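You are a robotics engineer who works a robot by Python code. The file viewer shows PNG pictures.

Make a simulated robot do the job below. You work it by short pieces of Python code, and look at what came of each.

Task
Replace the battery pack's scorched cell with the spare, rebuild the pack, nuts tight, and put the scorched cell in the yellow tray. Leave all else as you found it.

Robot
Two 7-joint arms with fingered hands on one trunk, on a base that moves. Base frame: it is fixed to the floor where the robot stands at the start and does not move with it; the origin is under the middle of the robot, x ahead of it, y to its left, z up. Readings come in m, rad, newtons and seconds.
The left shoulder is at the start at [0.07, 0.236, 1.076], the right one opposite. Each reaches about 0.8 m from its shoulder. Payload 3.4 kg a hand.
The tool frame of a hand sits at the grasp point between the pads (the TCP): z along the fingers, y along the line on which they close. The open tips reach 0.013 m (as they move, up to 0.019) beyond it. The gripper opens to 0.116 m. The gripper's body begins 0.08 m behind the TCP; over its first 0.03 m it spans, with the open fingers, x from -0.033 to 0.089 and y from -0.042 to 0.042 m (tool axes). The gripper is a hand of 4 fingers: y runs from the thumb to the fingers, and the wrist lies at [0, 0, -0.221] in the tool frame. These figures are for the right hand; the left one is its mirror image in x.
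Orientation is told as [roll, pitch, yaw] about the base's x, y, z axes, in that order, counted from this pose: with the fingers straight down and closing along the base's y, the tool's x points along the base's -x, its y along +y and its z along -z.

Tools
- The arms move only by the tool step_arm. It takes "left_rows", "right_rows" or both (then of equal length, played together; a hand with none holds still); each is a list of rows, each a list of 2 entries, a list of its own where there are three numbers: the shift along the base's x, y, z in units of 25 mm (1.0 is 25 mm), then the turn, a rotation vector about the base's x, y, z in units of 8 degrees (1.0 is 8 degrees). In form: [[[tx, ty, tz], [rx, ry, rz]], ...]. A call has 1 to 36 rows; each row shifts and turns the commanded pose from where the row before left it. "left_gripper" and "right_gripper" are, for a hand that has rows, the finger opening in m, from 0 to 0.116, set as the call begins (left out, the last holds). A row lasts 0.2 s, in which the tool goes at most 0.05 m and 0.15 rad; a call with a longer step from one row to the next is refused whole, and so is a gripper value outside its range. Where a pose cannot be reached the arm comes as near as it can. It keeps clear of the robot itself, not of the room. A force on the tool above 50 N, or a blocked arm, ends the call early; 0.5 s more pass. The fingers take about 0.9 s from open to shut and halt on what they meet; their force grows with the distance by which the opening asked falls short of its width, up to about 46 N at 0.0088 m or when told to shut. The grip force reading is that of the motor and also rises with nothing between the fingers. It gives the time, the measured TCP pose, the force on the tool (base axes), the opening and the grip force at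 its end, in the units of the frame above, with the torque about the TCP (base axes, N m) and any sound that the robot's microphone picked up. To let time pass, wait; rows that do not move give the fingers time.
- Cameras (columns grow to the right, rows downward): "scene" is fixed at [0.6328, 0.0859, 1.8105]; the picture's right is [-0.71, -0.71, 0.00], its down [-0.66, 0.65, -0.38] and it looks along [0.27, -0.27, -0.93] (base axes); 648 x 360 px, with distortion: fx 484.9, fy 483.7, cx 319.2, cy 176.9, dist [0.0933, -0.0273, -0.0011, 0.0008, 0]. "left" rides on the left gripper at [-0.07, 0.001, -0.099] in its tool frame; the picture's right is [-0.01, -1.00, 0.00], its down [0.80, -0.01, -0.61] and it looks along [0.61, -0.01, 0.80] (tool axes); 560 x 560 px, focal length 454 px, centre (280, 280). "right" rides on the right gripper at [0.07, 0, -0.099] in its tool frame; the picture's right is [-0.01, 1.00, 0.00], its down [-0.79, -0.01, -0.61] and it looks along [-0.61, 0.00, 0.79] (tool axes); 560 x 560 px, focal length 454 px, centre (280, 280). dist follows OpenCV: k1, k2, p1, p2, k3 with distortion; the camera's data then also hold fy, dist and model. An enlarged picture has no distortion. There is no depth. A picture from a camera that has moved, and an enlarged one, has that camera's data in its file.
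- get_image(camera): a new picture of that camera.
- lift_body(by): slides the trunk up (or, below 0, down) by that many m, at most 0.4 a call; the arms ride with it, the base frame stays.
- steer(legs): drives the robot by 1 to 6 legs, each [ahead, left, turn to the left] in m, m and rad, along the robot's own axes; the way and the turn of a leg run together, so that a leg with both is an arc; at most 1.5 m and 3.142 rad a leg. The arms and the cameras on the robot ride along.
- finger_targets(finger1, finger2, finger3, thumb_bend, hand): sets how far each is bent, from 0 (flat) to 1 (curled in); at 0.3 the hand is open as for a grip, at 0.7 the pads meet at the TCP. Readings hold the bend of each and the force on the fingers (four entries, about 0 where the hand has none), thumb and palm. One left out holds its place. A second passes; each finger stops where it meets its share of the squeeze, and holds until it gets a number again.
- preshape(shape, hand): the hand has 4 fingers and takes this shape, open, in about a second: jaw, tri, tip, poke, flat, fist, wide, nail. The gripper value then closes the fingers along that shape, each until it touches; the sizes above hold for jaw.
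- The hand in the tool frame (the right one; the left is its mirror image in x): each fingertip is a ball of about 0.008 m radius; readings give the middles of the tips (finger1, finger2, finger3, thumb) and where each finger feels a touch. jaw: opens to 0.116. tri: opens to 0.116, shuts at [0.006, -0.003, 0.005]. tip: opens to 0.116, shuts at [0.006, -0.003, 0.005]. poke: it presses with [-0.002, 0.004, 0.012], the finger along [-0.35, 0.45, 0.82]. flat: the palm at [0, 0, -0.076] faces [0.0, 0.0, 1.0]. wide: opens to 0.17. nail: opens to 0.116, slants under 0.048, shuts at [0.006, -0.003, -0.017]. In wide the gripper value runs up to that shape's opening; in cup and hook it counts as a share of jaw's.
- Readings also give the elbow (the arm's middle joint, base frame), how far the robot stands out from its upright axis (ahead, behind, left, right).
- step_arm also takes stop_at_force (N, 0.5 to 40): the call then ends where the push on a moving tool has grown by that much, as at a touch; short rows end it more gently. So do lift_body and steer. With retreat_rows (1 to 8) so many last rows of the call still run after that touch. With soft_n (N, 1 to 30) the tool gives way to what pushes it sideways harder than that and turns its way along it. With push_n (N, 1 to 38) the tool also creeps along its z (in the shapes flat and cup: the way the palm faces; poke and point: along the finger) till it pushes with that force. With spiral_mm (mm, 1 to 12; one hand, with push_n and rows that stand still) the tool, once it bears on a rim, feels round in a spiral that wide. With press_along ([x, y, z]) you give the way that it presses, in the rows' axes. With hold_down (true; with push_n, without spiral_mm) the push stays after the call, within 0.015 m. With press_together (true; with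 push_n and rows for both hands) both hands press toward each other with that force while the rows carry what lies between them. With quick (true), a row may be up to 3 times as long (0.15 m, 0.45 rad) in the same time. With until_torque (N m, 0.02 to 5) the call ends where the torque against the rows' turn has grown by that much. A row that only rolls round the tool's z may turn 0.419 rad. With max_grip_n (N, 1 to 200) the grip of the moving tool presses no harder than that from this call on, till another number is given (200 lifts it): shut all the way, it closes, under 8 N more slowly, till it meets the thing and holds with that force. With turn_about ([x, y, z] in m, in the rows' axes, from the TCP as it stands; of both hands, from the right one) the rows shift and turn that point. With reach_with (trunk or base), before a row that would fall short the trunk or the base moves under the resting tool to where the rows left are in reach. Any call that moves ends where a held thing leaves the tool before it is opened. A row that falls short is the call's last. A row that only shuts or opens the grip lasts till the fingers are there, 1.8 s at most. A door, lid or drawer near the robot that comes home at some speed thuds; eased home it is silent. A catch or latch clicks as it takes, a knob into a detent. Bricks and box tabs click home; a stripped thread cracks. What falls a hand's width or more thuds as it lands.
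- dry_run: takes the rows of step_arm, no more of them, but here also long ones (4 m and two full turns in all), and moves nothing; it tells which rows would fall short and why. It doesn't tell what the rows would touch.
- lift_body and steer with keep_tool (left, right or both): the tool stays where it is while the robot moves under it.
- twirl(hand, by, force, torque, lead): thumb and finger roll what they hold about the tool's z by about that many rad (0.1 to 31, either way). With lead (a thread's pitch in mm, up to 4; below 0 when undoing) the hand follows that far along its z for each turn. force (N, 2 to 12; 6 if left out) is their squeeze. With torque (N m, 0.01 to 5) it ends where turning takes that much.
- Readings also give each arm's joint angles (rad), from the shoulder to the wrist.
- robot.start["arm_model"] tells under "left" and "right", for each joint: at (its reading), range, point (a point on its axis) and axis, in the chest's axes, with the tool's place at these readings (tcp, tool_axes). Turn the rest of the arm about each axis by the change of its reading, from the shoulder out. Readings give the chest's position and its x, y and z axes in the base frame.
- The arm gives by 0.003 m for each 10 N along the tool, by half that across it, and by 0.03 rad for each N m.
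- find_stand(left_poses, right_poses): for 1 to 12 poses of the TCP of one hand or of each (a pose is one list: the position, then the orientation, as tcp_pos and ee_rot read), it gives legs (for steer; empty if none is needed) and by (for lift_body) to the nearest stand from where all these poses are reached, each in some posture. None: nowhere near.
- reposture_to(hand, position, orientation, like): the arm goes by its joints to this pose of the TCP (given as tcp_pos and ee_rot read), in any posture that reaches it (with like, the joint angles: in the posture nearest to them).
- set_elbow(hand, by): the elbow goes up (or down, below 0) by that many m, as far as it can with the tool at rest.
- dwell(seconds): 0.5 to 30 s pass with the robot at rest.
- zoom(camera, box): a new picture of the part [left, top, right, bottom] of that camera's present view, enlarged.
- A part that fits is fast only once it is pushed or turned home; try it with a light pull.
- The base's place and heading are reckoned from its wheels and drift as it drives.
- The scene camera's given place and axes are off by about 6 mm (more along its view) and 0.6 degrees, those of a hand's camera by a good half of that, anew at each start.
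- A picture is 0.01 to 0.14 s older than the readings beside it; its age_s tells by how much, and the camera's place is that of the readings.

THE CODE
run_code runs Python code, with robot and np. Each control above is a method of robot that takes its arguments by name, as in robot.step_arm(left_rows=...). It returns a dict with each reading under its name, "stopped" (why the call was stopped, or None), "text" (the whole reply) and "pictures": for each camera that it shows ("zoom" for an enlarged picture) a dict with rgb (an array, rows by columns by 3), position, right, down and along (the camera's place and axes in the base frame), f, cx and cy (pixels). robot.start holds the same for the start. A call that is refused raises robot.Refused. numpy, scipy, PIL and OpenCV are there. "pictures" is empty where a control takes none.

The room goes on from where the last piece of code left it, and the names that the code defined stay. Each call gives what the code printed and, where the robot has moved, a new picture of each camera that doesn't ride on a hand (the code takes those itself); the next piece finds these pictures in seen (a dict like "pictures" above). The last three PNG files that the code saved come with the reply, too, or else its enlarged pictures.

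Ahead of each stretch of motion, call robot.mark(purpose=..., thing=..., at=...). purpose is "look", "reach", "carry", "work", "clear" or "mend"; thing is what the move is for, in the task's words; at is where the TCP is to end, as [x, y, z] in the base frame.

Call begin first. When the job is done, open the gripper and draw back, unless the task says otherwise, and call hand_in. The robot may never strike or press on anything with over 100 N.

Request:
begin()

```text
The code runs in /workdir/runs/start0.
clock: 0.0
left_tcp_pos: [0.4916, 0.0452, 1.0003]
left_ee_rot: [0.003, 0.004, 0.0]
left_wrist_force: [0.1, -0.3, 0.3]
left_moment: [0.01, 0.02, 0.01]
left_opening: 0.1158
left_grasp_force: 0.1
left_shape: jaw
left_bend: [0.3, 0.3, 0.3, 0.3]
left_finger forces: [0.0, 0.1, 0.1, 0.0, 0.1, 0.0]
left_fingertips: [[-0.0192, 0.0658, 0.0047], [0.0185, 0.0658, 0.0053], [0.019, -0.0657, 0.0048], [-0.0184, -0.066, 0.0053]]
left_joint angles: [1.642, 0.272, -1.197, 1.375, -1.58, 1.969, -0.457]
left_elbow: [0.3398, 0.2831, 1.1063]
right_tcp_pos: [0.3441, -0.3256, 0.9909]
right_ee_rot: [-0.001, 0.001, 0.0]
right_wrist_force: [-0.1, -0.9, 0.8]
right_moment: [0.01, -0.01, -0.03]
right_opening: 0.1157
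right_grasp_force: 0.1
right_shape: jaw
right_bend: [0.3, 0.3, 0.3, 0.3]
right_finger forces: [0.0, 0.0, 0.0, 0.0, 0.1, 0.1]
right_fingertips: [[0.0194, 0.0654, 0.0057], [-0.0194, 0.0666, 0.005], [-0.0184, -0.066, 0.0055], [0.019, -0.0657, 0.0052]]
right_joint angles: [1.285, 1.421, -0.775, 2.185, -1.295, 2.009, 2.381]
right_elbow: [0.133, -0.5024, 1.0758]
trunk travel left (down, up): [-0.582, 0.358]
robot x, y, heading: [0.0027, -0.0011, -0.002]
stands out: [0.587, 0.263, 0.356, 0.574]
chest position: [0.0039, -0.0007, 1.0754]
chest axes: [[1.0, 0.0, -0.0025], [0.0, 1.0, 0.0012], [0.0025, -0.0012, 1.0]]
at 0 s; pictures: scene
```

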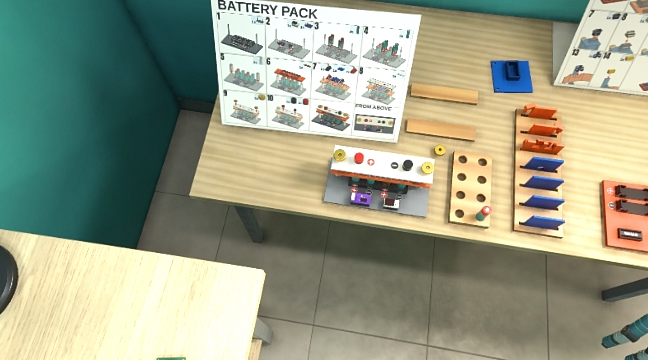

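```python
from PIL import Image
import cv2, json
print(robot.start.keys())
print(robot.start['arm_model'])
def sv(p,name,scale=1):
    im=Image.fromarray(p['rgb'])
    if scale!=1: im=im.resize((int(im.width*scale),int(im.height*scale)),Image.LANCZOS)
    im.save(name)
z=robot.zoom(camera='scene',box=[205,0,430,150]); p=z['pictures']['zoom']; print({k:(v if k!='rgb' else v.shape) for k,v in p.items()}); sv(p,'a.png')
z=robot.zoom(camera='scene',box=[315,125,455,230]); p=z['pictures']['zoom']; sv(p,'b.png')
z=robot.zoom(camera='scene',box=[420,50,648,250]); p=z['pictures']['zoom']; sv(p,'c.png')
```

```text
dict_keys(['stopped', 'text', 'clock', 'left_tcp_pos', 'left_ee_rot', 'left_wrist_force', 'left_moment', 'left_opening', 'left_grasp_force', 'left_shape', 'left_bend', 'left_finger forces', 'left_fingertips', 'left_joint angles', 'left_elbow', 'right_tcp_pos', 'right_ee_rot', 'right_wrist_force', 'right_moment', 'right_opening', 'right_grasp_force', 'right_shape', 'right_bend', 'right_finger forces', 'right_fingertips', 'right_joint angles', 'right_elbow', 'trunk travel left (down, up)', 'robot x, y, heading', 'stands out', 'chest position', 'chest axes', 'pictures', 'arm_model'])
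{'left': {'at': [1.64288, 0.27314, -1.1966, 1.37549, -1.57917, 1.96925, -0.45728], 'range': [[-1.15192, 2.96706], [-0.40143, 2.56563], [-2.56563, 2.56563], [0.03491, 2.51327], [-2.86234, 2.86234], [-2.00713, 2.00713], [-3.00197, 3.00197]], 'point': [[0.0673, 0.1705, 0.0001], [0.0673, 0.2374, 0.0], [0.146, 0.2595, 0.0058], [0.3363, 0.2854, 0.0305], [0.4014, 0.2178, 0.0684], [0.485, 0.0472, 0.149], [0.4853, 0.0471, 0.094]], 'axis': [[0.0, -1.0, 0.0012], [-0.0745, 0.0012, 0.9972], [-0.9603, -0.2698, -0.0714], [0.1677, -0.3531, -0.9204], [-0.4052, 0.8264, -0.3909], [0.8973, 0.4415, 0.0032], [-0.0042, 0.0014, 1.0]], 'slides': [False, False, False, False, False, False, False], 'tcp': [0.486, 0.0469, -0.0724], 'tool_axes': [[-1.0, 0.0, -0.0042], [0.0, 1.0, -0.0014], [0.0042, -0.0014, -1.0]]}, 'right': {'at': [1.28439, 1.42052, -0.77458, 2.18533, -1.29469, 2.00905, 2.38011], 'range': [[-1.15192, 2.96706], [-0.40143, 2.56563], [-2.56563, 2.56563], [0.03491, 2.51327], [-2.86234, 2.86234], [-2.00713, 2.00713], [-3.00197, 3.00197]], 'point': [[0.0673, -0.1679, 0.0005], [0.0673, -0.2348, 0.0005], [0.079, -0.316, -0.0028], [0.1313, -0.5022, 0.0035], [0.2095, -0.4599, 0.052], [0.3381, -0.3245, 0.1399], [0.3383, -0.3246, 0.0849]], 'axis': [[0.0, -1.0, 0.0012], [-0.2801, -0.0011, -0.96], [0.1437, -0.9888, -0.0408], [-0.4826, -0.106, 0.8694], [0.6231, 0.6561, 0.4258], [-0.7238, 0.69, -0.004], [0.0041, -0.0016, -1.0]], 'slides': [False, False, False, False, False, False, False], 'tcp': [0.339, -0.3249, -0.0815], 'tool_axes': [[-1.0, 0.0, -0.0041], [0.0, 1.0, -0.0016], [0.0041, -0.0016, -1.0]]}}
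{'position': array([0.6328, 0.0859, 1.8105]), 'right': array([-0.7056, -0.7086,  0.    ]), 'down': array([-0.6555,  0.6527, -0.3798]), 'along': array([ 0.2692, -0.268 , -0.925 ]), 'f': 1174.7, 'cx': 328.1, 'cy': 424.1, 'age_s': 0.102, 'rgb': (359, 648, 3)}
at 0 s; pictures: a.png, b.png, c.png
```

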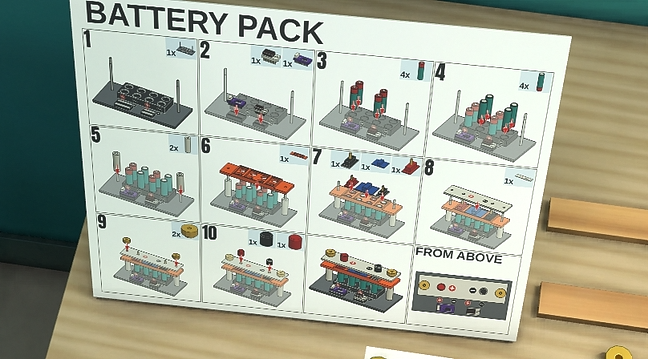

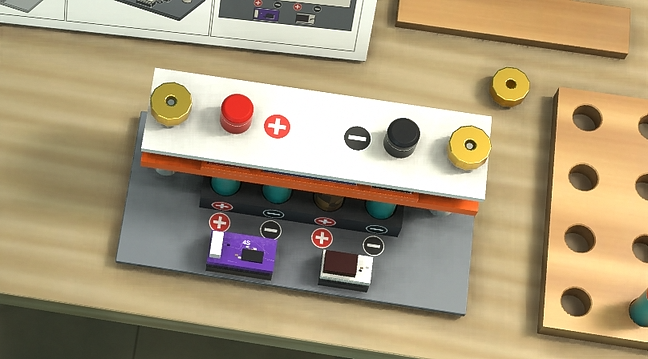

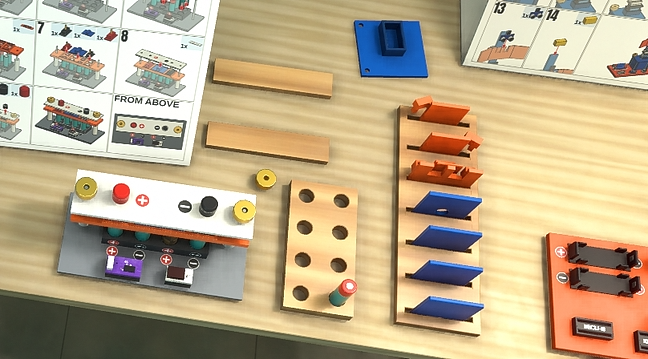

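```python
def zm(cam,box,name=None,scale=1):
    z=robot.zoom(camera=cam,box=box); p=z['pictures']['zoom']
    if name: sv(p,name,scale)
    return p
zm('scene',[215,15,323,75],'a.png',2)
zm('scene',[310,18,418,78],'b.png',2)
zm('scene',[215,48,323,108],'c.png',2)
```

```text
at 0 s; pictures: a.png, b.png, c.png
```

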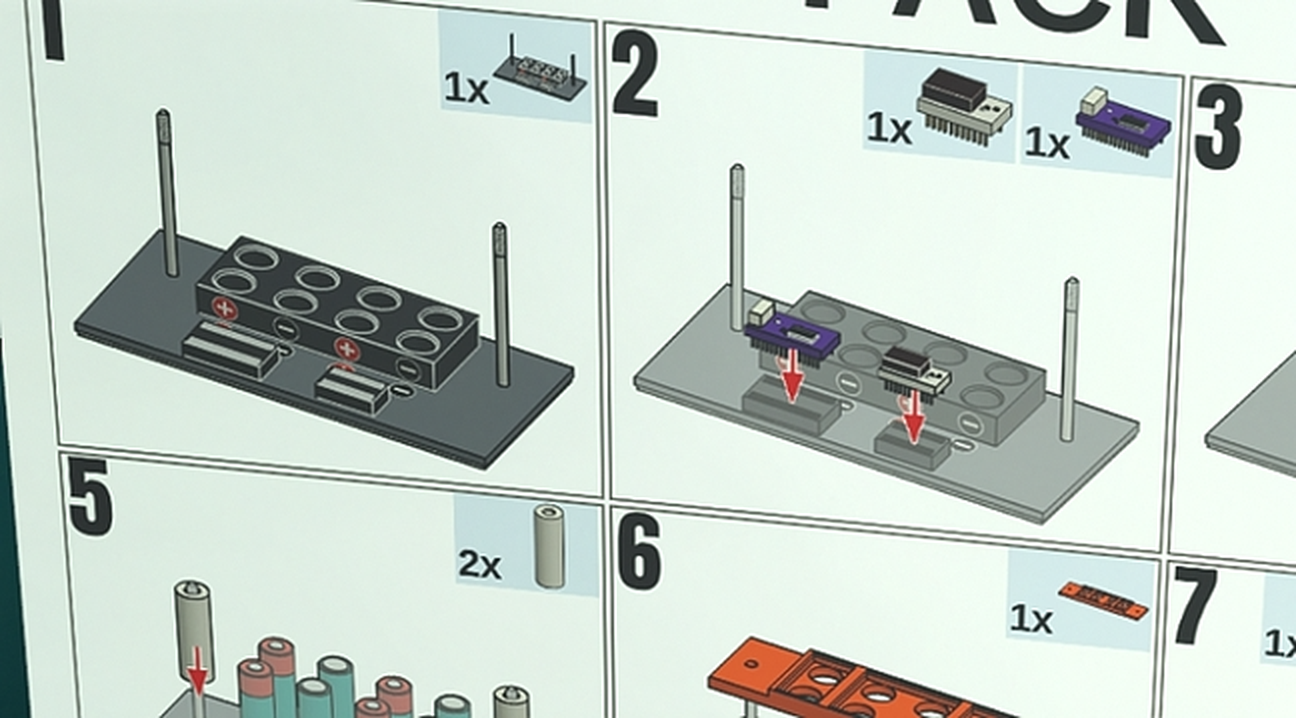

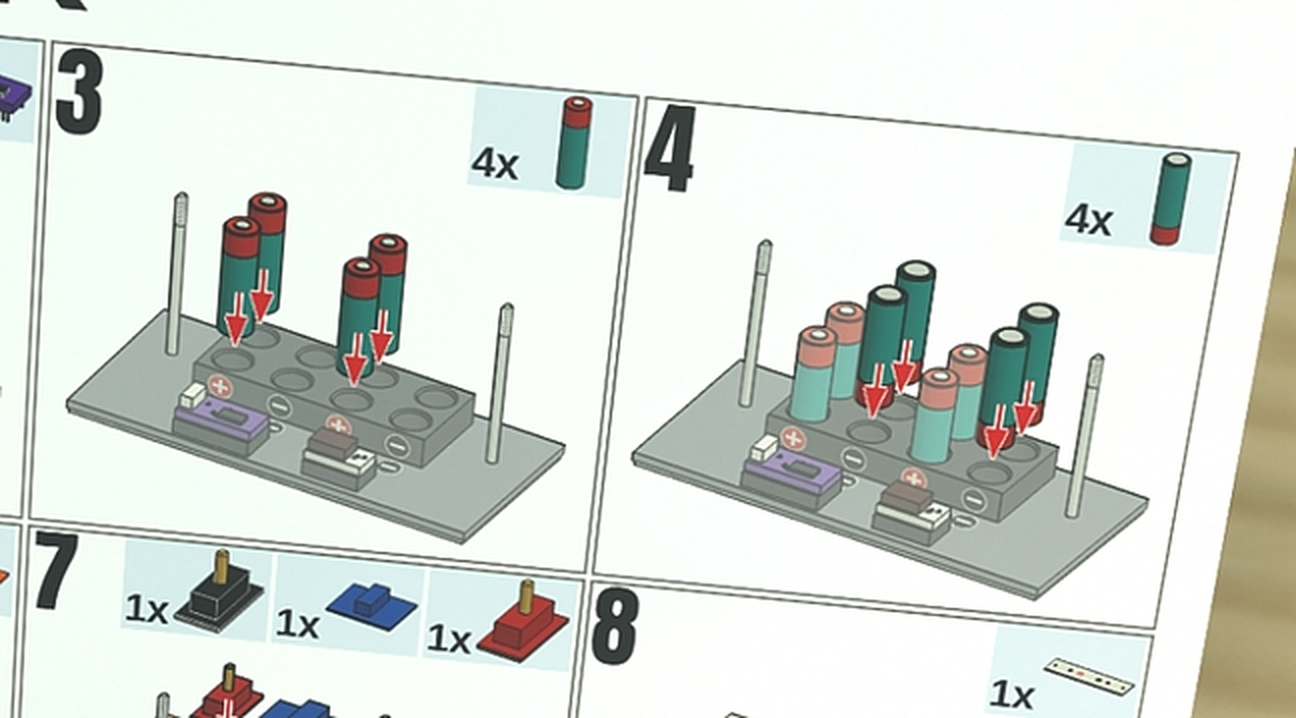

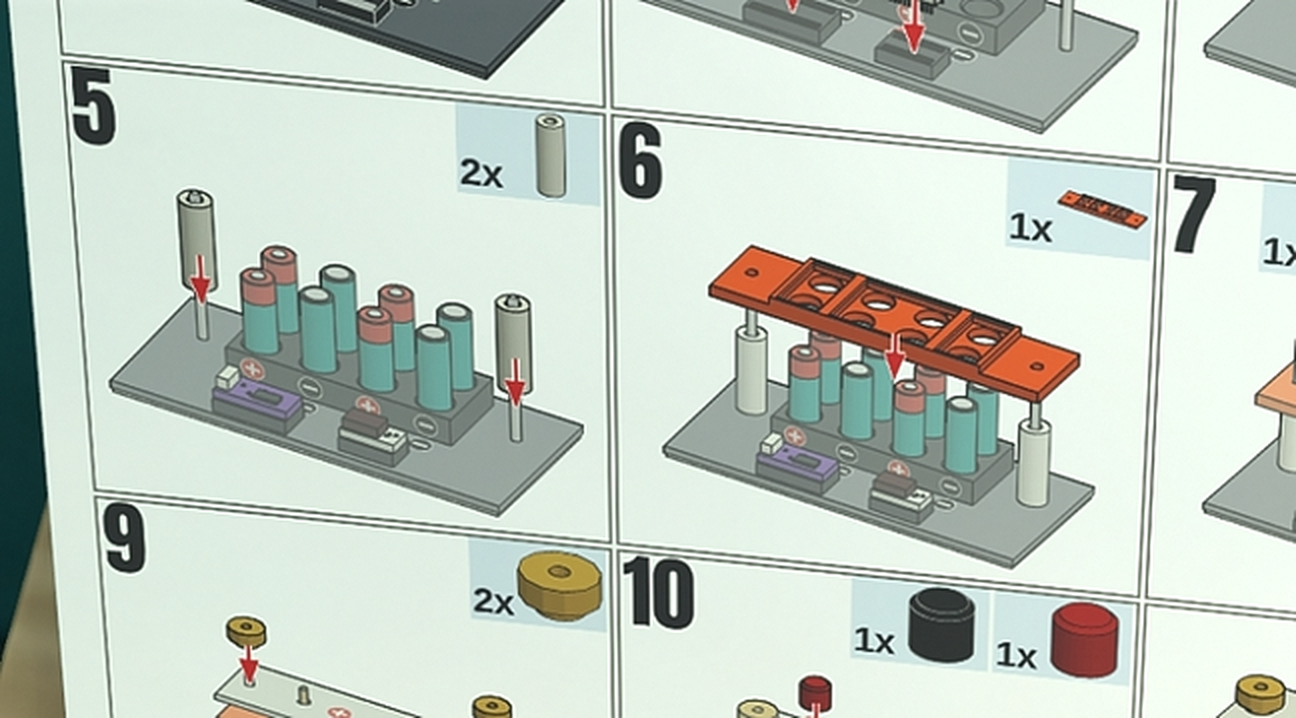

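```python
zm('scene',[305,52,413,112],'a.png',2)
zm('scene',[215,80,323,140],'b.png',2)
zm('scene',[300,85,408,145],'c.png',2)
```

```text
at 0 s; pictures: a.png, b.png, c.png
```

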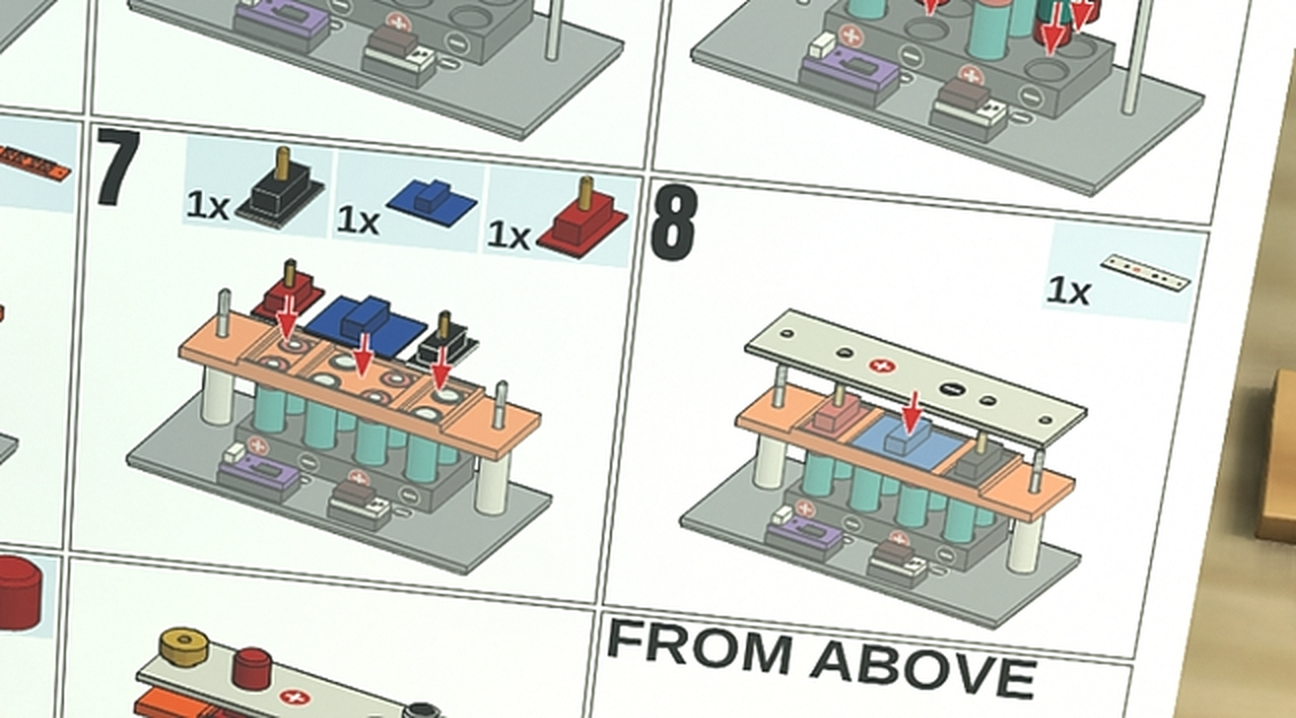

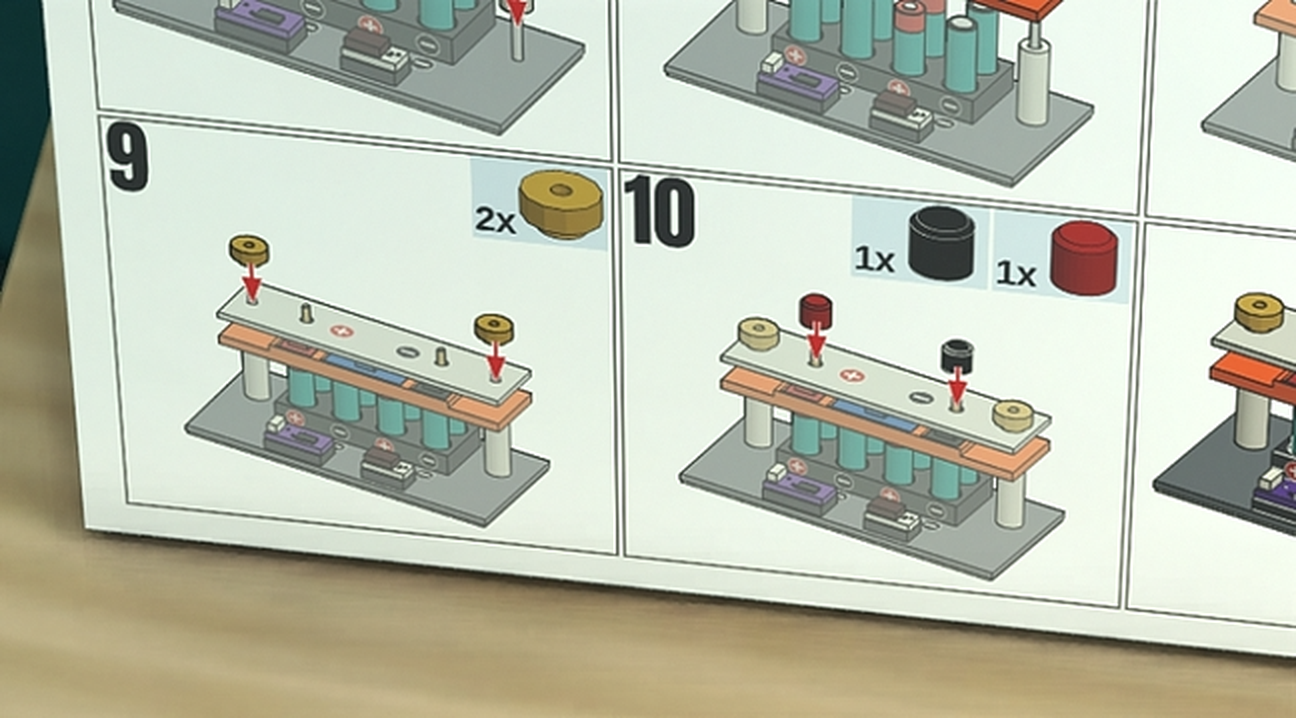

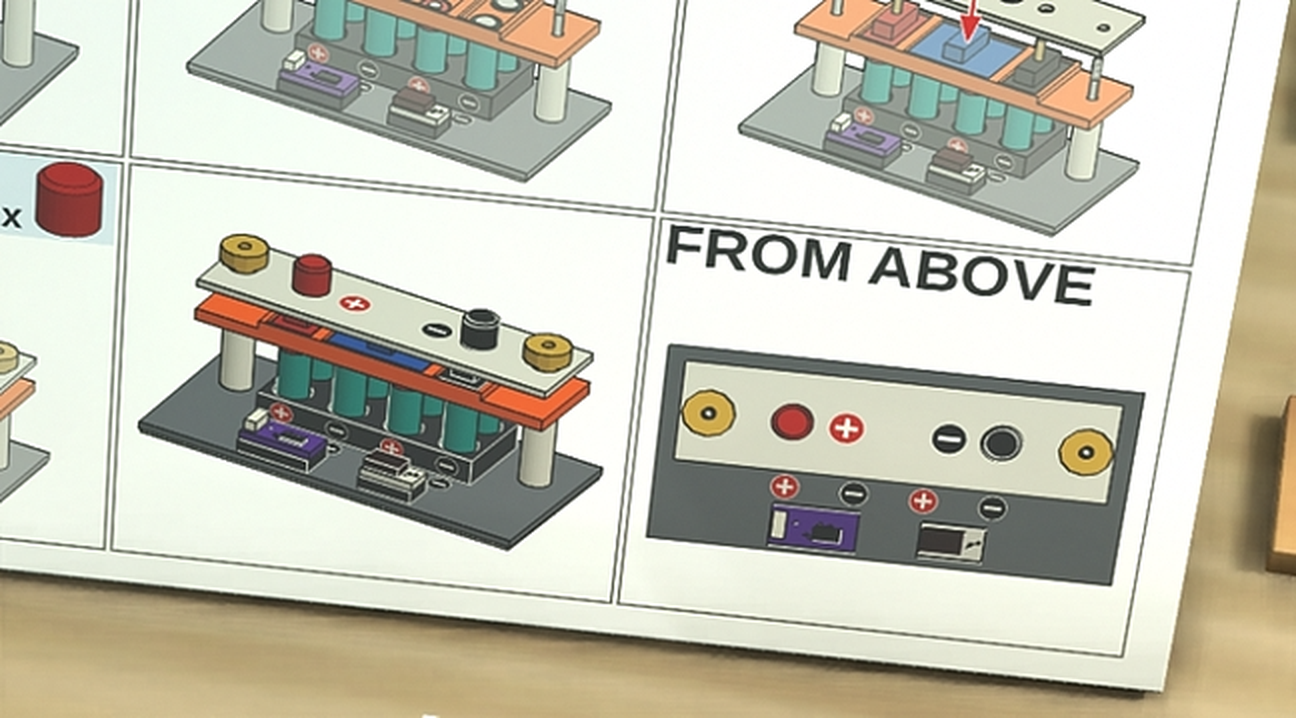

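```python
zm('scene',[325,145,435,215],'a.png',2)
l=robot.get_image(camera='left')['pictures']['left']; r=robot.get_image(camera='right')['pictures']['right']
sv(l,'b.png');sv(r,'c.png')
for p in (l,r): print({k:(v if k!='rgb' else v.shape) for k,v in p.items()})
s=robot.start['pictures']['scene']; print({k:(v if k!='rgb' else v.shape) for k,v in s.items()})
```

```text
{'position': array([0.5607, 0.0455, 1.0999]), 'right': array([ 8.e-03, -1.e+00, -9.e-04]), 'down': array([-0.7939, -0.0069,  0.608 ]), 'along': array([-0.608 , -0.0041, -0.7939]), 'f': 454.5, 'cx': 280.0, 'cy': 280.0, 'age_s': 0.102, 'rgb': (560, 560, 3)}
{'position': array([ 0.2742, -0.3267,  1.0913]), 'right': array([0.0102, 1.    , 0.0018]), 'down': array([ 0.796 , -0.0092,  0.6053]), 'along': array([ 0.6053, -0.0049, -0.796 ]), 'f': 454.5, 'cx': 280.0, 'cy': 280.0, 'age_s': 0.105, 'rgb': (560, 560, 3)}
{'position': array([0.6328, 0.0859, 1.8105]), 'right': array([-0.7056, -0.7086,  0.    ]), 'down': array([-0.6555,  0.6527, -0.3798]), 'along': array([ 0.2692, -0.268 , -0.925 ]), 'f': 484.9, 'cx': 319.2, 'cy': 176.9, 'fy': 483.7, 'dist': array([ 0.0933, -0.0273, -0.0011,  0.0008,  0.    ]), 'model': 'radial', 'age_s': 0.102, 'rgb': (360, 648, 3)}
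at 0 s; pictures: a.png, b.png, c.png
```

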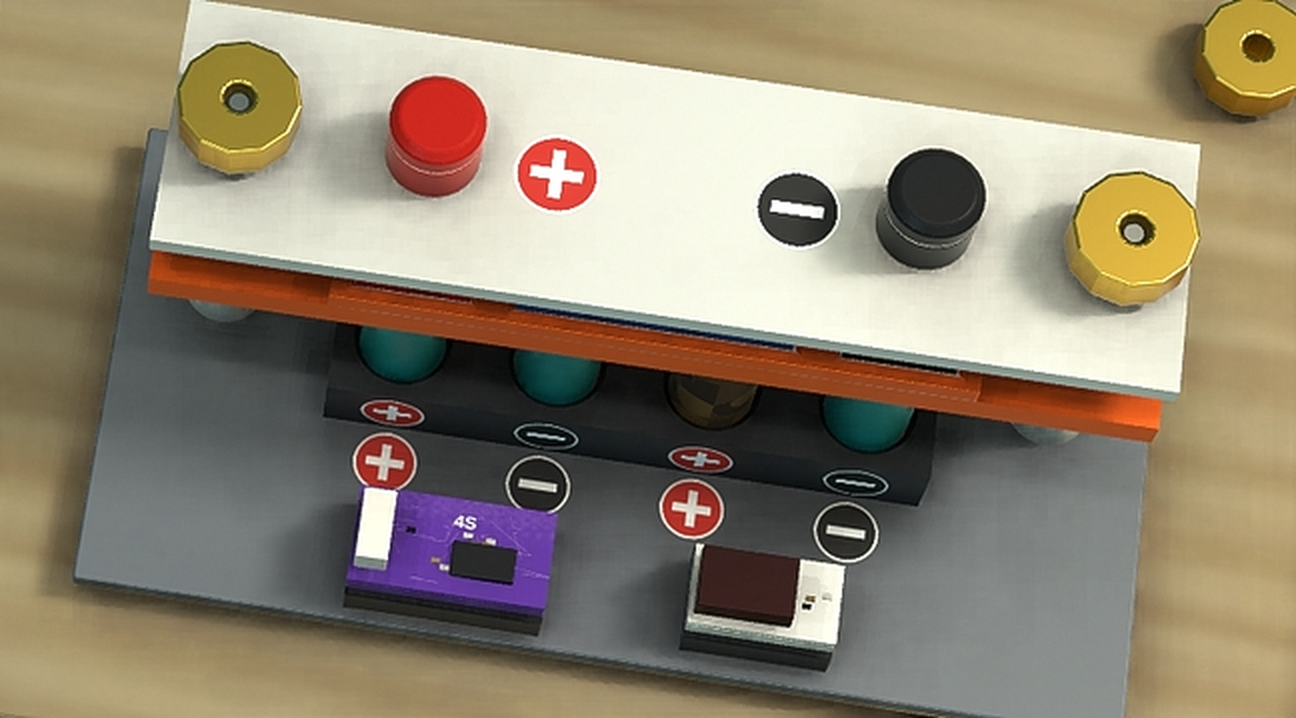

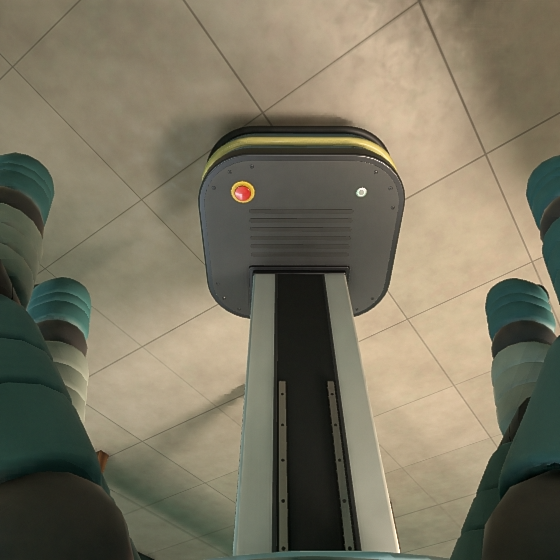

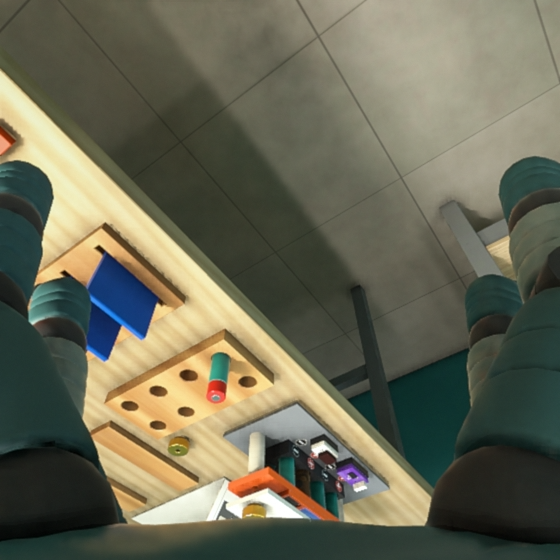

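```python
def ray(p,u,v):
    if 'dist' in p and p.get('dist') is not None:
        K=np.array([[p['f'],0,p['cx']],[0,p.get('fy',p['f']),p['cy']],[0,0,1]])
        xy=cv2.undistortPoints(np.array([[[u,v]]],float),K,np.array(p['dist']))[0,0]
    else: xy=[(u-p['cx'])/p['f'],(v-p['cy'])/p['f']]
    d=xy[0]*np.array(p['right'])+xy[1]*np.array(p['down'])+np.array(p['along'])
    return np.array(p['position']),d/np.linalg.norm(d)
def onz(p,u,v,z):
    o,d=ray(p,u,v); return o+d*(z-o[2])/d[2]
def tri(*rs):
    A=np.zeros((3,3));b=np.zeros(3)
    for o,d in rs:
        M=np.eye(3)-np.outer(d,d);A+=M;b+=M@o
    x=np.linalg.solve(A,b)
    return x,[round(float(np.linalg.norm(np.cross(x-o,d))),4) for o,d in rs]
def proj(p,X):
    d=np.array(X)-p['position']; x=d@p['right']/(d@p['along']); y=d@p['down']/(d@p['along'])
    if 'dist' in p and p.get('dist') is not None:
        k1,k2,p1,p2,k3=p['dist']; r2=x*x+y*y; f=1+k1*r2+k2*r2*r2
        x,y=x*f+2*p1*x*y+p2*(r2+2*x*x), y*f+p1*(r2+2*y*y)+2*p2*x*y
    return np.array([p['cx']+p['f']*x,p['cy']+p.get('fy',p['f'])*y])
np.set_printoptions(precision=4,suppress=True,linewidth=150)
R0=zm('right',[80,310,400,560],'a.png',2)
print({k:(v if k!='rgb' else v.shape) for k,v in R0.items()})
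S1=zm('scene',[400,130,510,235],'b.png',2)
print({k:(v if k!='rgb' else v.shape) for k,v in S1.items()})
sv(robot.get_image(camera='scene')['pictures']['scene'],'c.png',2)
```

```text
{'position': array([ 0.2742, -0.3267,  1.0913]), 'right': array([0.0102, 1.    , 0.0018]), 'down': array([ 0.796 , -0.0092,  0.6053]), 'along': array([ 0.6053, -0.0049, -0.796 ]), 'f': 795.3, 'cx': 350.0, 'cy': 70.0, 'age_s': 0.105, 'rgb': (560, 560, 3)}
{'position': array([0.6328, 0.0859, 1.8105]), 'right': array([-0.7056, -0.7086,  0.    ]), 'down': array([-0.6555,  0.6527, -0.3798]), 'along': array([ 0.2692, -0.268 , -0.925 ]), 'f': 1662.3, 'cx': -136.5, 'cy': 160.3, 'age_s': 0.102, 'rgb': (359, 648, 3)}
at 0 s; pictures: a.png, b.png, c.png
```

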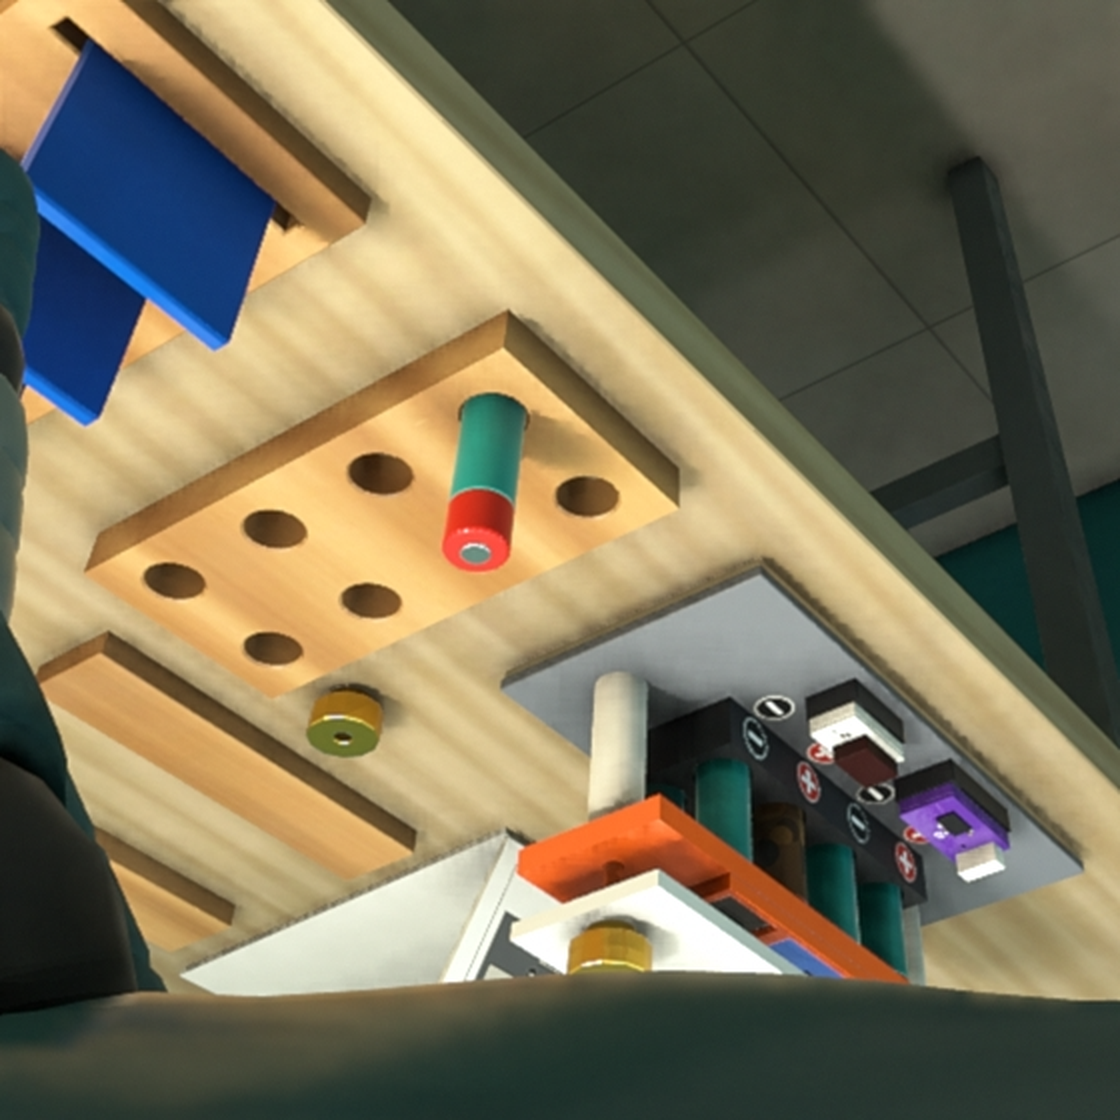

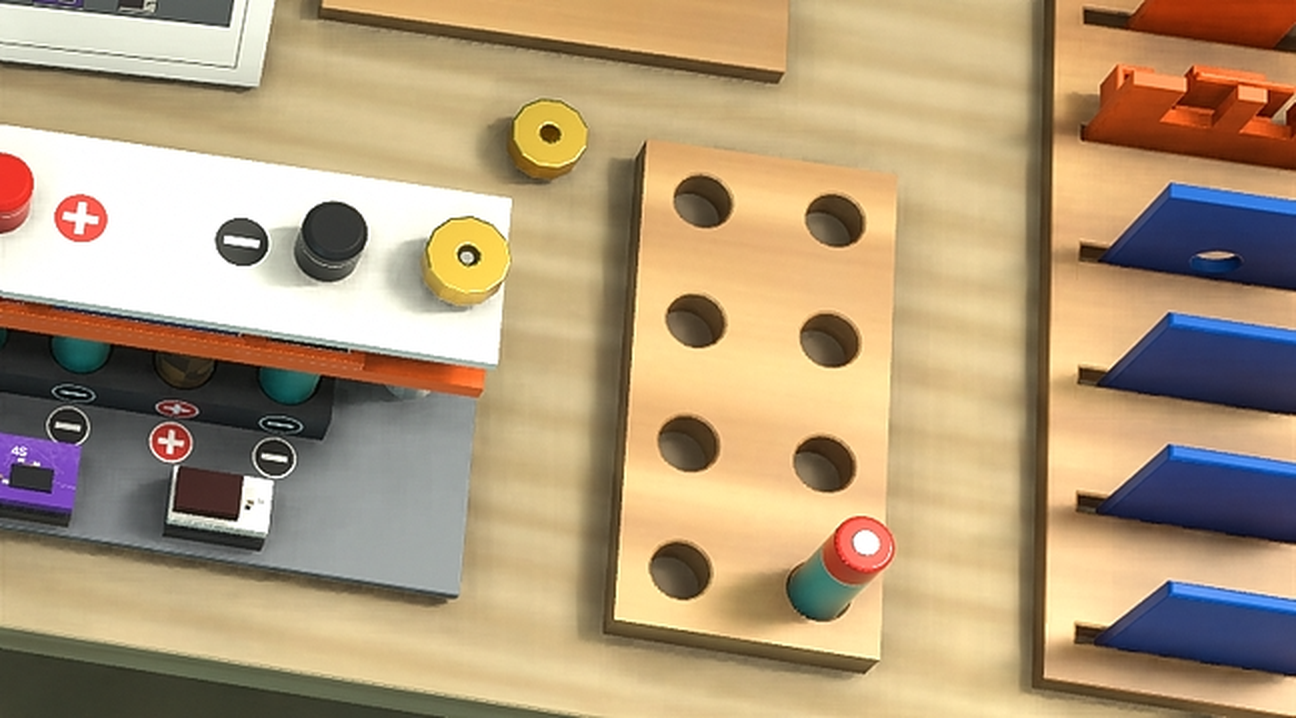

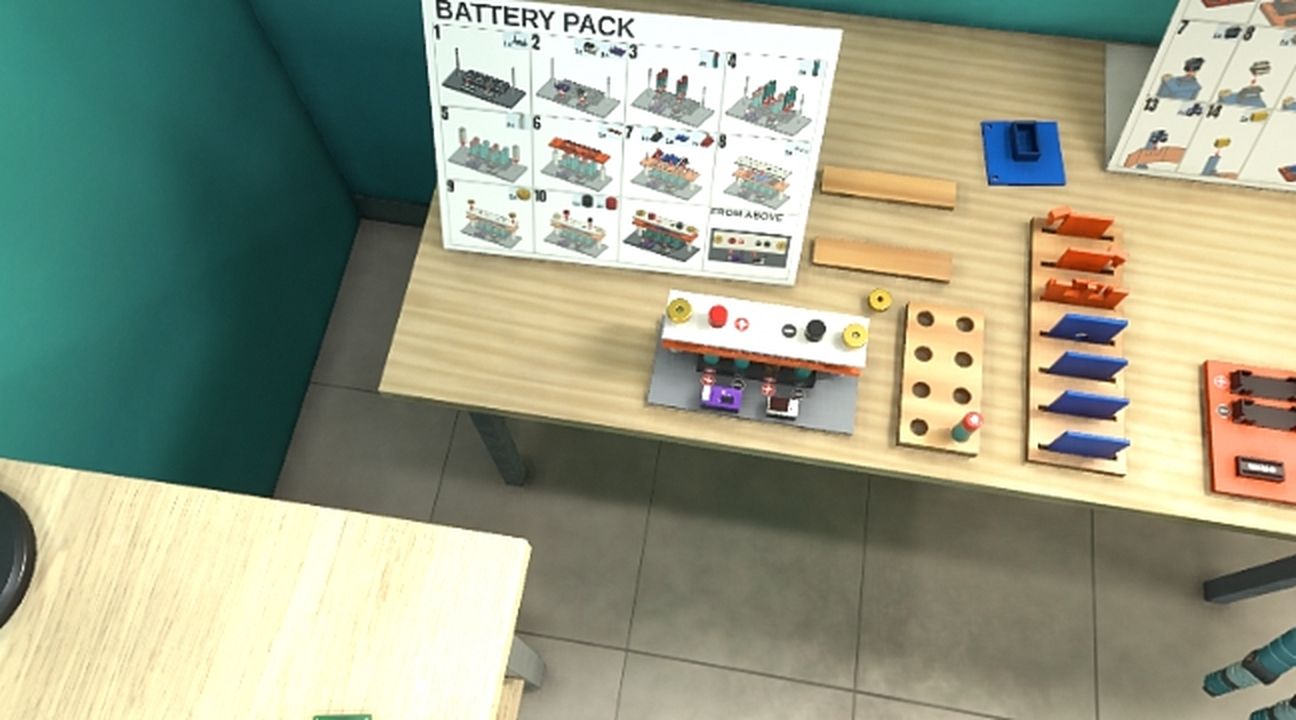

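```python
pairs={'spare_top':((475,552),(866,541)),'nut_top':((343,738),(549,134)),'hole_fl':((587,496),(680,570)),
'hole_bl':((273,648),(703,201)),'hole_br':((174,580),(835,220)),'rack_fr_bot':((510,312),(866,672)),'rack_fr_top':((503,346),(880,659)),'base_fr':((762,570),(458,595)),
'lid_fr':((658,871),(498,363)),'lid_br':((510,925),(512,198)),'or_fr':((661,797),(481,394)),'minus_base':((774,707),(274,457))}
for k,(a,b) in pairs.items():
    print(k,*tri(ray(R0,a[0]/2,a[1]/2),ray(S1,b[0]/2,b[1]/2)))
```

```text
spare_top [ 0.6154 -0.3936  0.8248] [0.005, 0.005]
nut_top [ 0.7834 -0.4612  0.7722] [0.0037, 0.0037]
hole_fl [ 0.651  -0.3678  0.7758] [0.0042, 0.0042]
hole_bl [ 0.7298 -0.4775  0.773 ] [0.0046, 0.0046]
hole_br [ 0.6937 -0.5035  0.7728] [0.005, 0.005]
rack_fr_bot [ 0.5863 -0.3876  0.7643] [0.0051, 0.0051]
rack_fr_top [ 0.5864 -0.3882  0.7776] [0.005, 0.005]
base_fr [ 0.6969 -0.3137  0.7679] [0.0037, 0.0037]
lid_fr [ 0.7322 -0.3475  0.8494] [0.0045, 0.0045]
lid_br [ 0.7659 -0.3942  0.8483] [0.0046, 0.0046]
or_fr [ 0.7316 -0.3466  0.8261] [0.0042, 0.0042]
minus_base [ 0.7717 -0.3077  0.7684] [0.0028, 0.0028]
at 0 s; pictures: none, as the robot has not moved
```

```python
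S=robot.get_image(camera='scene')['pictures']['scene']
ZT=0.758
for k,(u,v) in dict(tab_fl=(381,391),tab_fr=(1296,531),tab_l=(437,190),tab_b=(1180,30),t2=(531,542),t2b=(0,460),t2c=(500,715),sheet_l=(443,249),sheet_r=(795,284),s2=(1108,170),strip1a=(812,265),strip1b=(949,282),strip2a=(821,193),strip2b=(955,209),base_fl=(649,403),base_fr=(852,433)).items():
    print(k,onz(S,u/2,v/2,ZT))
for k,(u,v) in dict(leg=(515,485),leg2=(1208,600),leg3=(535,685),wall=(357,215),wall2=(272,495)).items(): print(k,onz(S,u/2,v/2,0))
zm('scene',[0,200,288,360],'a.png',1.5)
zm('left',[0,350,210,560],'b.png',1)
zm('right',[0,40,200,240],'c.png',1)
```

```text
tab_fl [1.1148 0.0232 0.758 ]
tab_fr [ 0.3064 -0.5667  0.758 ]
tab_l [ 1.2745 -0.1971  0.758 ]
tab_b [ 0.7643 -1.0442  0.758 ]
t2 [0.8647 0.0192 0.758 ]
t2b [1.3404 0.3622 0.758 ]
t2c [0.7583 0.1577 0.758 ]
sheet_l [ 1.2059 -0.1477  0.758 ]
sheet_r [ 0.8705 -0.417   0.758 ]
s2 [ 0.703  -0.8059  0.758 ]
strip1a [ 0.8732 -0.4507  0.758 ]
strip1b [ 0.7427 -0.5482  0.758 ]
strip2a [ 0.9324 -0.5345  0.758 ]
strip2b [ 0.8006 -0.6323  0.758 ]
base_fl [ 0.8871 -0.1844  0.758 ]
base_fr [ 0.7002 -0.3215  0.758 ]
leg [ 1.1336 -0.0805  0.    ]
leg2 [ 0.1104 -0.8201  0.    ]
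leg3 [0.8416 0.1342 0.    ]
wall [ 1.8077 -0.2403  0.    ]
wall2 [1.4419 0.253  0.    ]
at 0 s; pictures: a.png, b.png, c.png
```

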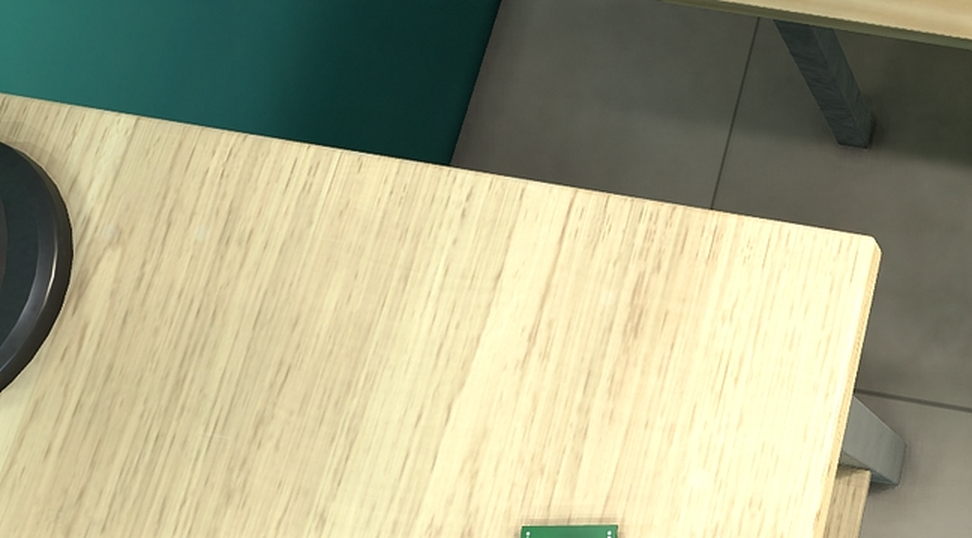

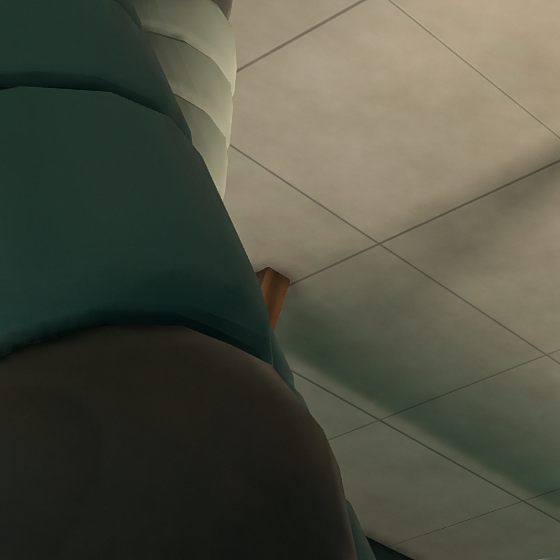

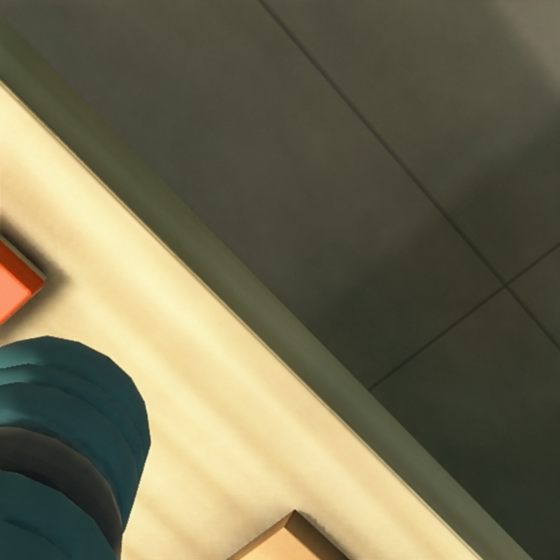

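```python
from scipy.spatial.transform import Rotation as Rot
TH=np.radians(-53.9)
RT=Rot.from_euler('z',TH).as_matrix()
def toT(p): return RT.T@np.array(p)
def frT(p): return RT@np.array(p)
def onY(p,u,v,Y):
    o,d=ray(p,u,v); o=toT(o); d=toT(d); return o+d*(Y-o[1])/d[1]
br=toT(onz(S,397.5,142,ZT)); print('sheet br',br,'bl',toT(onz(S,221.5,124.5,ZT)))
print('sheet tr',onY(S,421,14.5,br[1]))
L0=l
for h in (0.1,0.2,0.25,0.3):
    print(h,[onz(L0,u,v,h) for u,v in [(300,155),(200,200),(404,200)]])
print('leg',onz(L0,103,451,0),toT(onz(L0,103,451,0)))
for z in (0.2,0.4,0.6): print('shelf',toT(onz(S,261,340,z)))
for z in (0.7,0.8,0.9): print('corner',toT(onz(S,265.5,271,z)))
def foot(X,Y,hw=0.26):
    return [frT([X+a*hw,Y+b*hw,0]) for a,b in [(1,1),(1,-1),(-1,-1),(-1,1)]]
for p,nm in ((S,'a.png'),(L0,'b.png')):
    im=p['rgb'].copy()
    F=foot(0.31,0.38)
    for i in range(4):
        for t in np.linspace(0,1,30):
            q=proj(p,F[i]*(1-t)+F[(i+1)%4]*t)
            if np.all(np.abs(q)<2000): cv2.circle(im,tuple(int(x) for x in q),1,(255,0,0),-1)
    Image.fromarray(im).save(nm)
print(robot.find_stand(right_poses=[list(frT([0.727,0.477,0.83]))+[0,0,TH+np.pi/2]],left_poses=[list(frT([0.74,0.59,0.86]))+[0,0,TH+np.pi/2]])['text'])
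```

```text
sheet br [0.8499 0.4577 0.758 ] bl [0.8298 0.8873 0.758 ]
sheet tr [1.0688 0.4577 0.9484]
0.1 [array([ 0.1557, -0.0026,  0.1   ]), array([0.0393, 0.2377, 0.1   ]), array([ 0.0436, -0.2604,  0.1   ])]
0.2 [array([0.1962, 0.0022, 0.2   ]), array([0.0915, 0.2185, 0.2   ]), array([ 0.0953, -0.2298,  0.2   ])]
0.25 [array([0.2165, 0.0046, 0.25  ]), array([0.1176, 0.2089, 0.25  ]), array([ 0.1211, -0.2145,  0.25  ])]
0.3 [array([0.2367, 0.007 , 0.3   ]), array([0.1436, 0.1992, 0.3   ]), array([ 0.147 , -0.1992,  0.3   ])]
leg [-1.2111  0.7909  0.    ] [-1.3526 -0.5126  0.    ]
shelf [0.3823 0.7588 0.2   ]
shelf [0.3725 0.7344 0.4   ]
shelf [0.3627 0.7099 0.6   ]
corner [0.5045 0.7181 0.7   ]
corner [0.4864 0.704  0.8   ]
corner [0.4683 0.69   0.9   ]
legs: [[0.45, -0.3, 0.0]]
by: 0.0
at 0 s; pictures: scene, a.png, b.png
```

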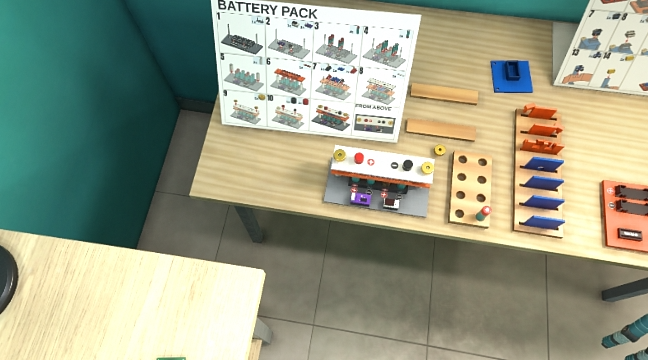

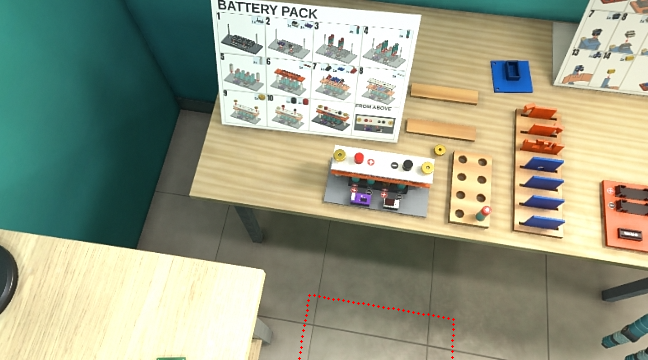

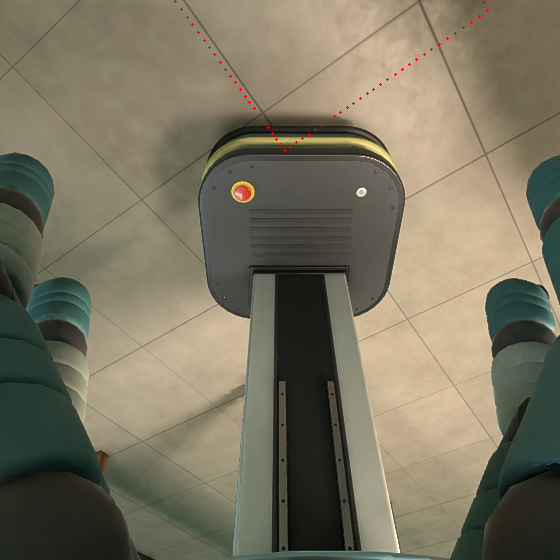

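```python
def arc(p,th):
    c=np.sinc(th/2/np.pi); v=Rot.from_euler('z',-th/2).apply([p[0],p[1],0])/c
    return [float(v[0]),float(v[1]),float(th)]
goal=frT([0.32,0.395,0]); leg=arc(goal[:2],TH); print(goal,leg)
robot.mark(purpose='reach',thing='battery pack',at=[float(x) for x in frT([0.81,0.44,1.0])])
o=robot.steer(legs=[leg]); print(o['text'])
def shot(cam): return robot.get_image(camera=cam)['pictures'][cam]
L1=shot('left');R1=shot('right');sv(L1,'a.png');sv(R1,'b.png')
```

```text
[ 0.5077 -0.0258  0.    ] [0.48183967747653766, 0.2149133710425449, -0.9407324668249436]
clock: 3.7
left_tcp_pos: [0.847, -0.393, 1.0002]
left_ee_rot: [0.002, 0.002, -0.927]
left_wrist_force: [0.3, 0.0, -0.4]
left_moment: [0.0, -0.02, 0.02]
left_opening: 0.1158
left_grasp_force: 0.0
left_shape: jaw
left_bend: [0.3, 0.3, 0.3, 0.3]
left_finger forces: [0.0, 0.0, 0.1, 0.1, 0.1, 0.0]
left_fingertips: [[-0.0192, 0.0658, 0.0047], [0.0185, 0.0658, 0.0053], [0.019, -0.0657, 0.0048], [-0.0184, -0.066, 0.0053]]
left_joint angles: [1.642, 0.272, -1.197, 1.374, -1.578, 1.97, -0.457]
left_elbow: [0.9513, -0.128, 1.1065]
right_tcp_pos: [0.4602, -0.4998, 0.991]
right_ee_rot: [0.003, 0.003, -0.929]
right_wrist_force: [-0.2, -0.5, 0.5]
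right_moment: [0.02, 0.03, 0.0]
right_opening: 0.1157
right_grasp_force: 0.1
right_shape: jaw
right_bend: [0.3, 0.3, 0.3, 0.3]
right_finger forces: [0.0, 0.0, 0.1, 0.1, 0.0, 0.0]
right_fingertips: [[0.0194, 0.0654, 0.0057], [-0.0194, 0.0666, 0.005], [-0.0184, -0.066, 0.0055], [0.019, -0.0657, 0.0052]]
right_joint angles: [1.285, 1.421, -0.775, 2.183, -1.293, 2.009, 2.379]
right_elbow: [0.1948, -0.4366, 1.0782]
trunk travel left (down, up): [-0.582, 0.358]
robot x, y, heading: [0.5151, -0.0296, -0.927]
stands out: [0.587, 0.263, 0.356, 0.574]
chest position: [0.5179, -0.0304, 1.0758]
chest axes: [[0.5992, -0.8006, -0.003], [0.8006, 0.5992, 0.001], [0.001, -0.0031, 1.0]]
at 4 s; pictures: scene, a.png, b.png
```

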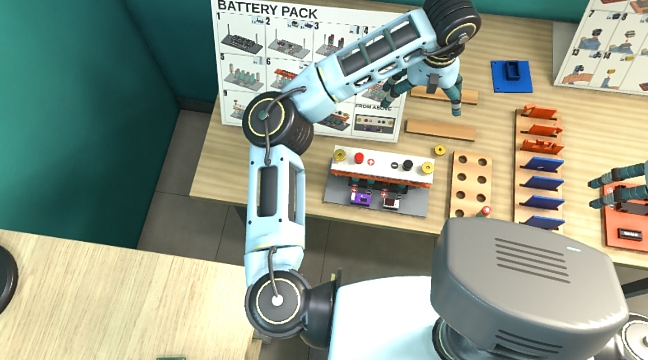

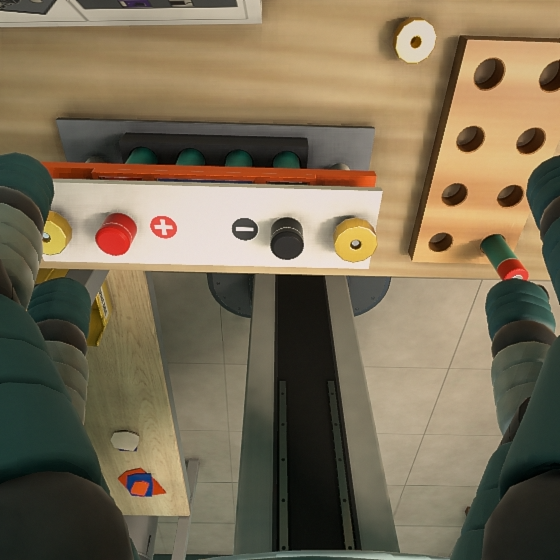

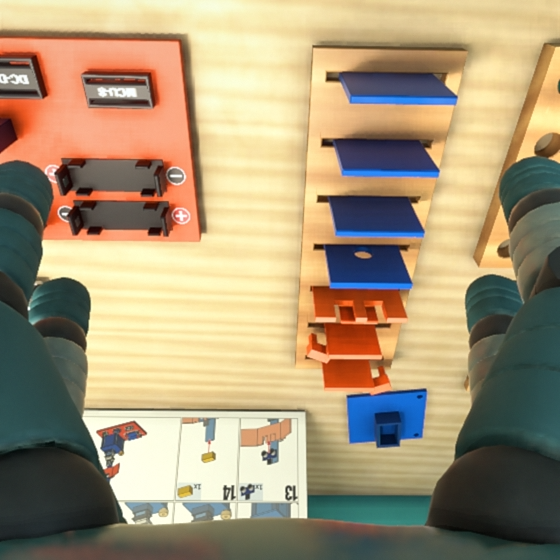

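```python
Ly=zm('left',[20,250,160,390],'a.png',1.5)
La=zm('left',[30,100,220,290],'b.png',2)
Lb=zm('left',[210,100,400,290],'c.png',2)
print({k:(v if k!='rgb' else v.shape) for k,v in L1.items()})
```

```text
{'position': array([ 0.8888, -0.4504,  1.0988]), 'right': array([-0.7956, -0.6058, -0.0022]), 'down': array([-0.4819,  0.6307,  0.6082]), 'along': array([-0.3671,  0.4849, -0.7937]), 'f': 454.5, 'cx': 280.0, 'cy': 280.0, 'age_s': 0.123, 'rgb': (560, 560, 3)}
at 4 s; pictures: a.png, b.png, c.png
```

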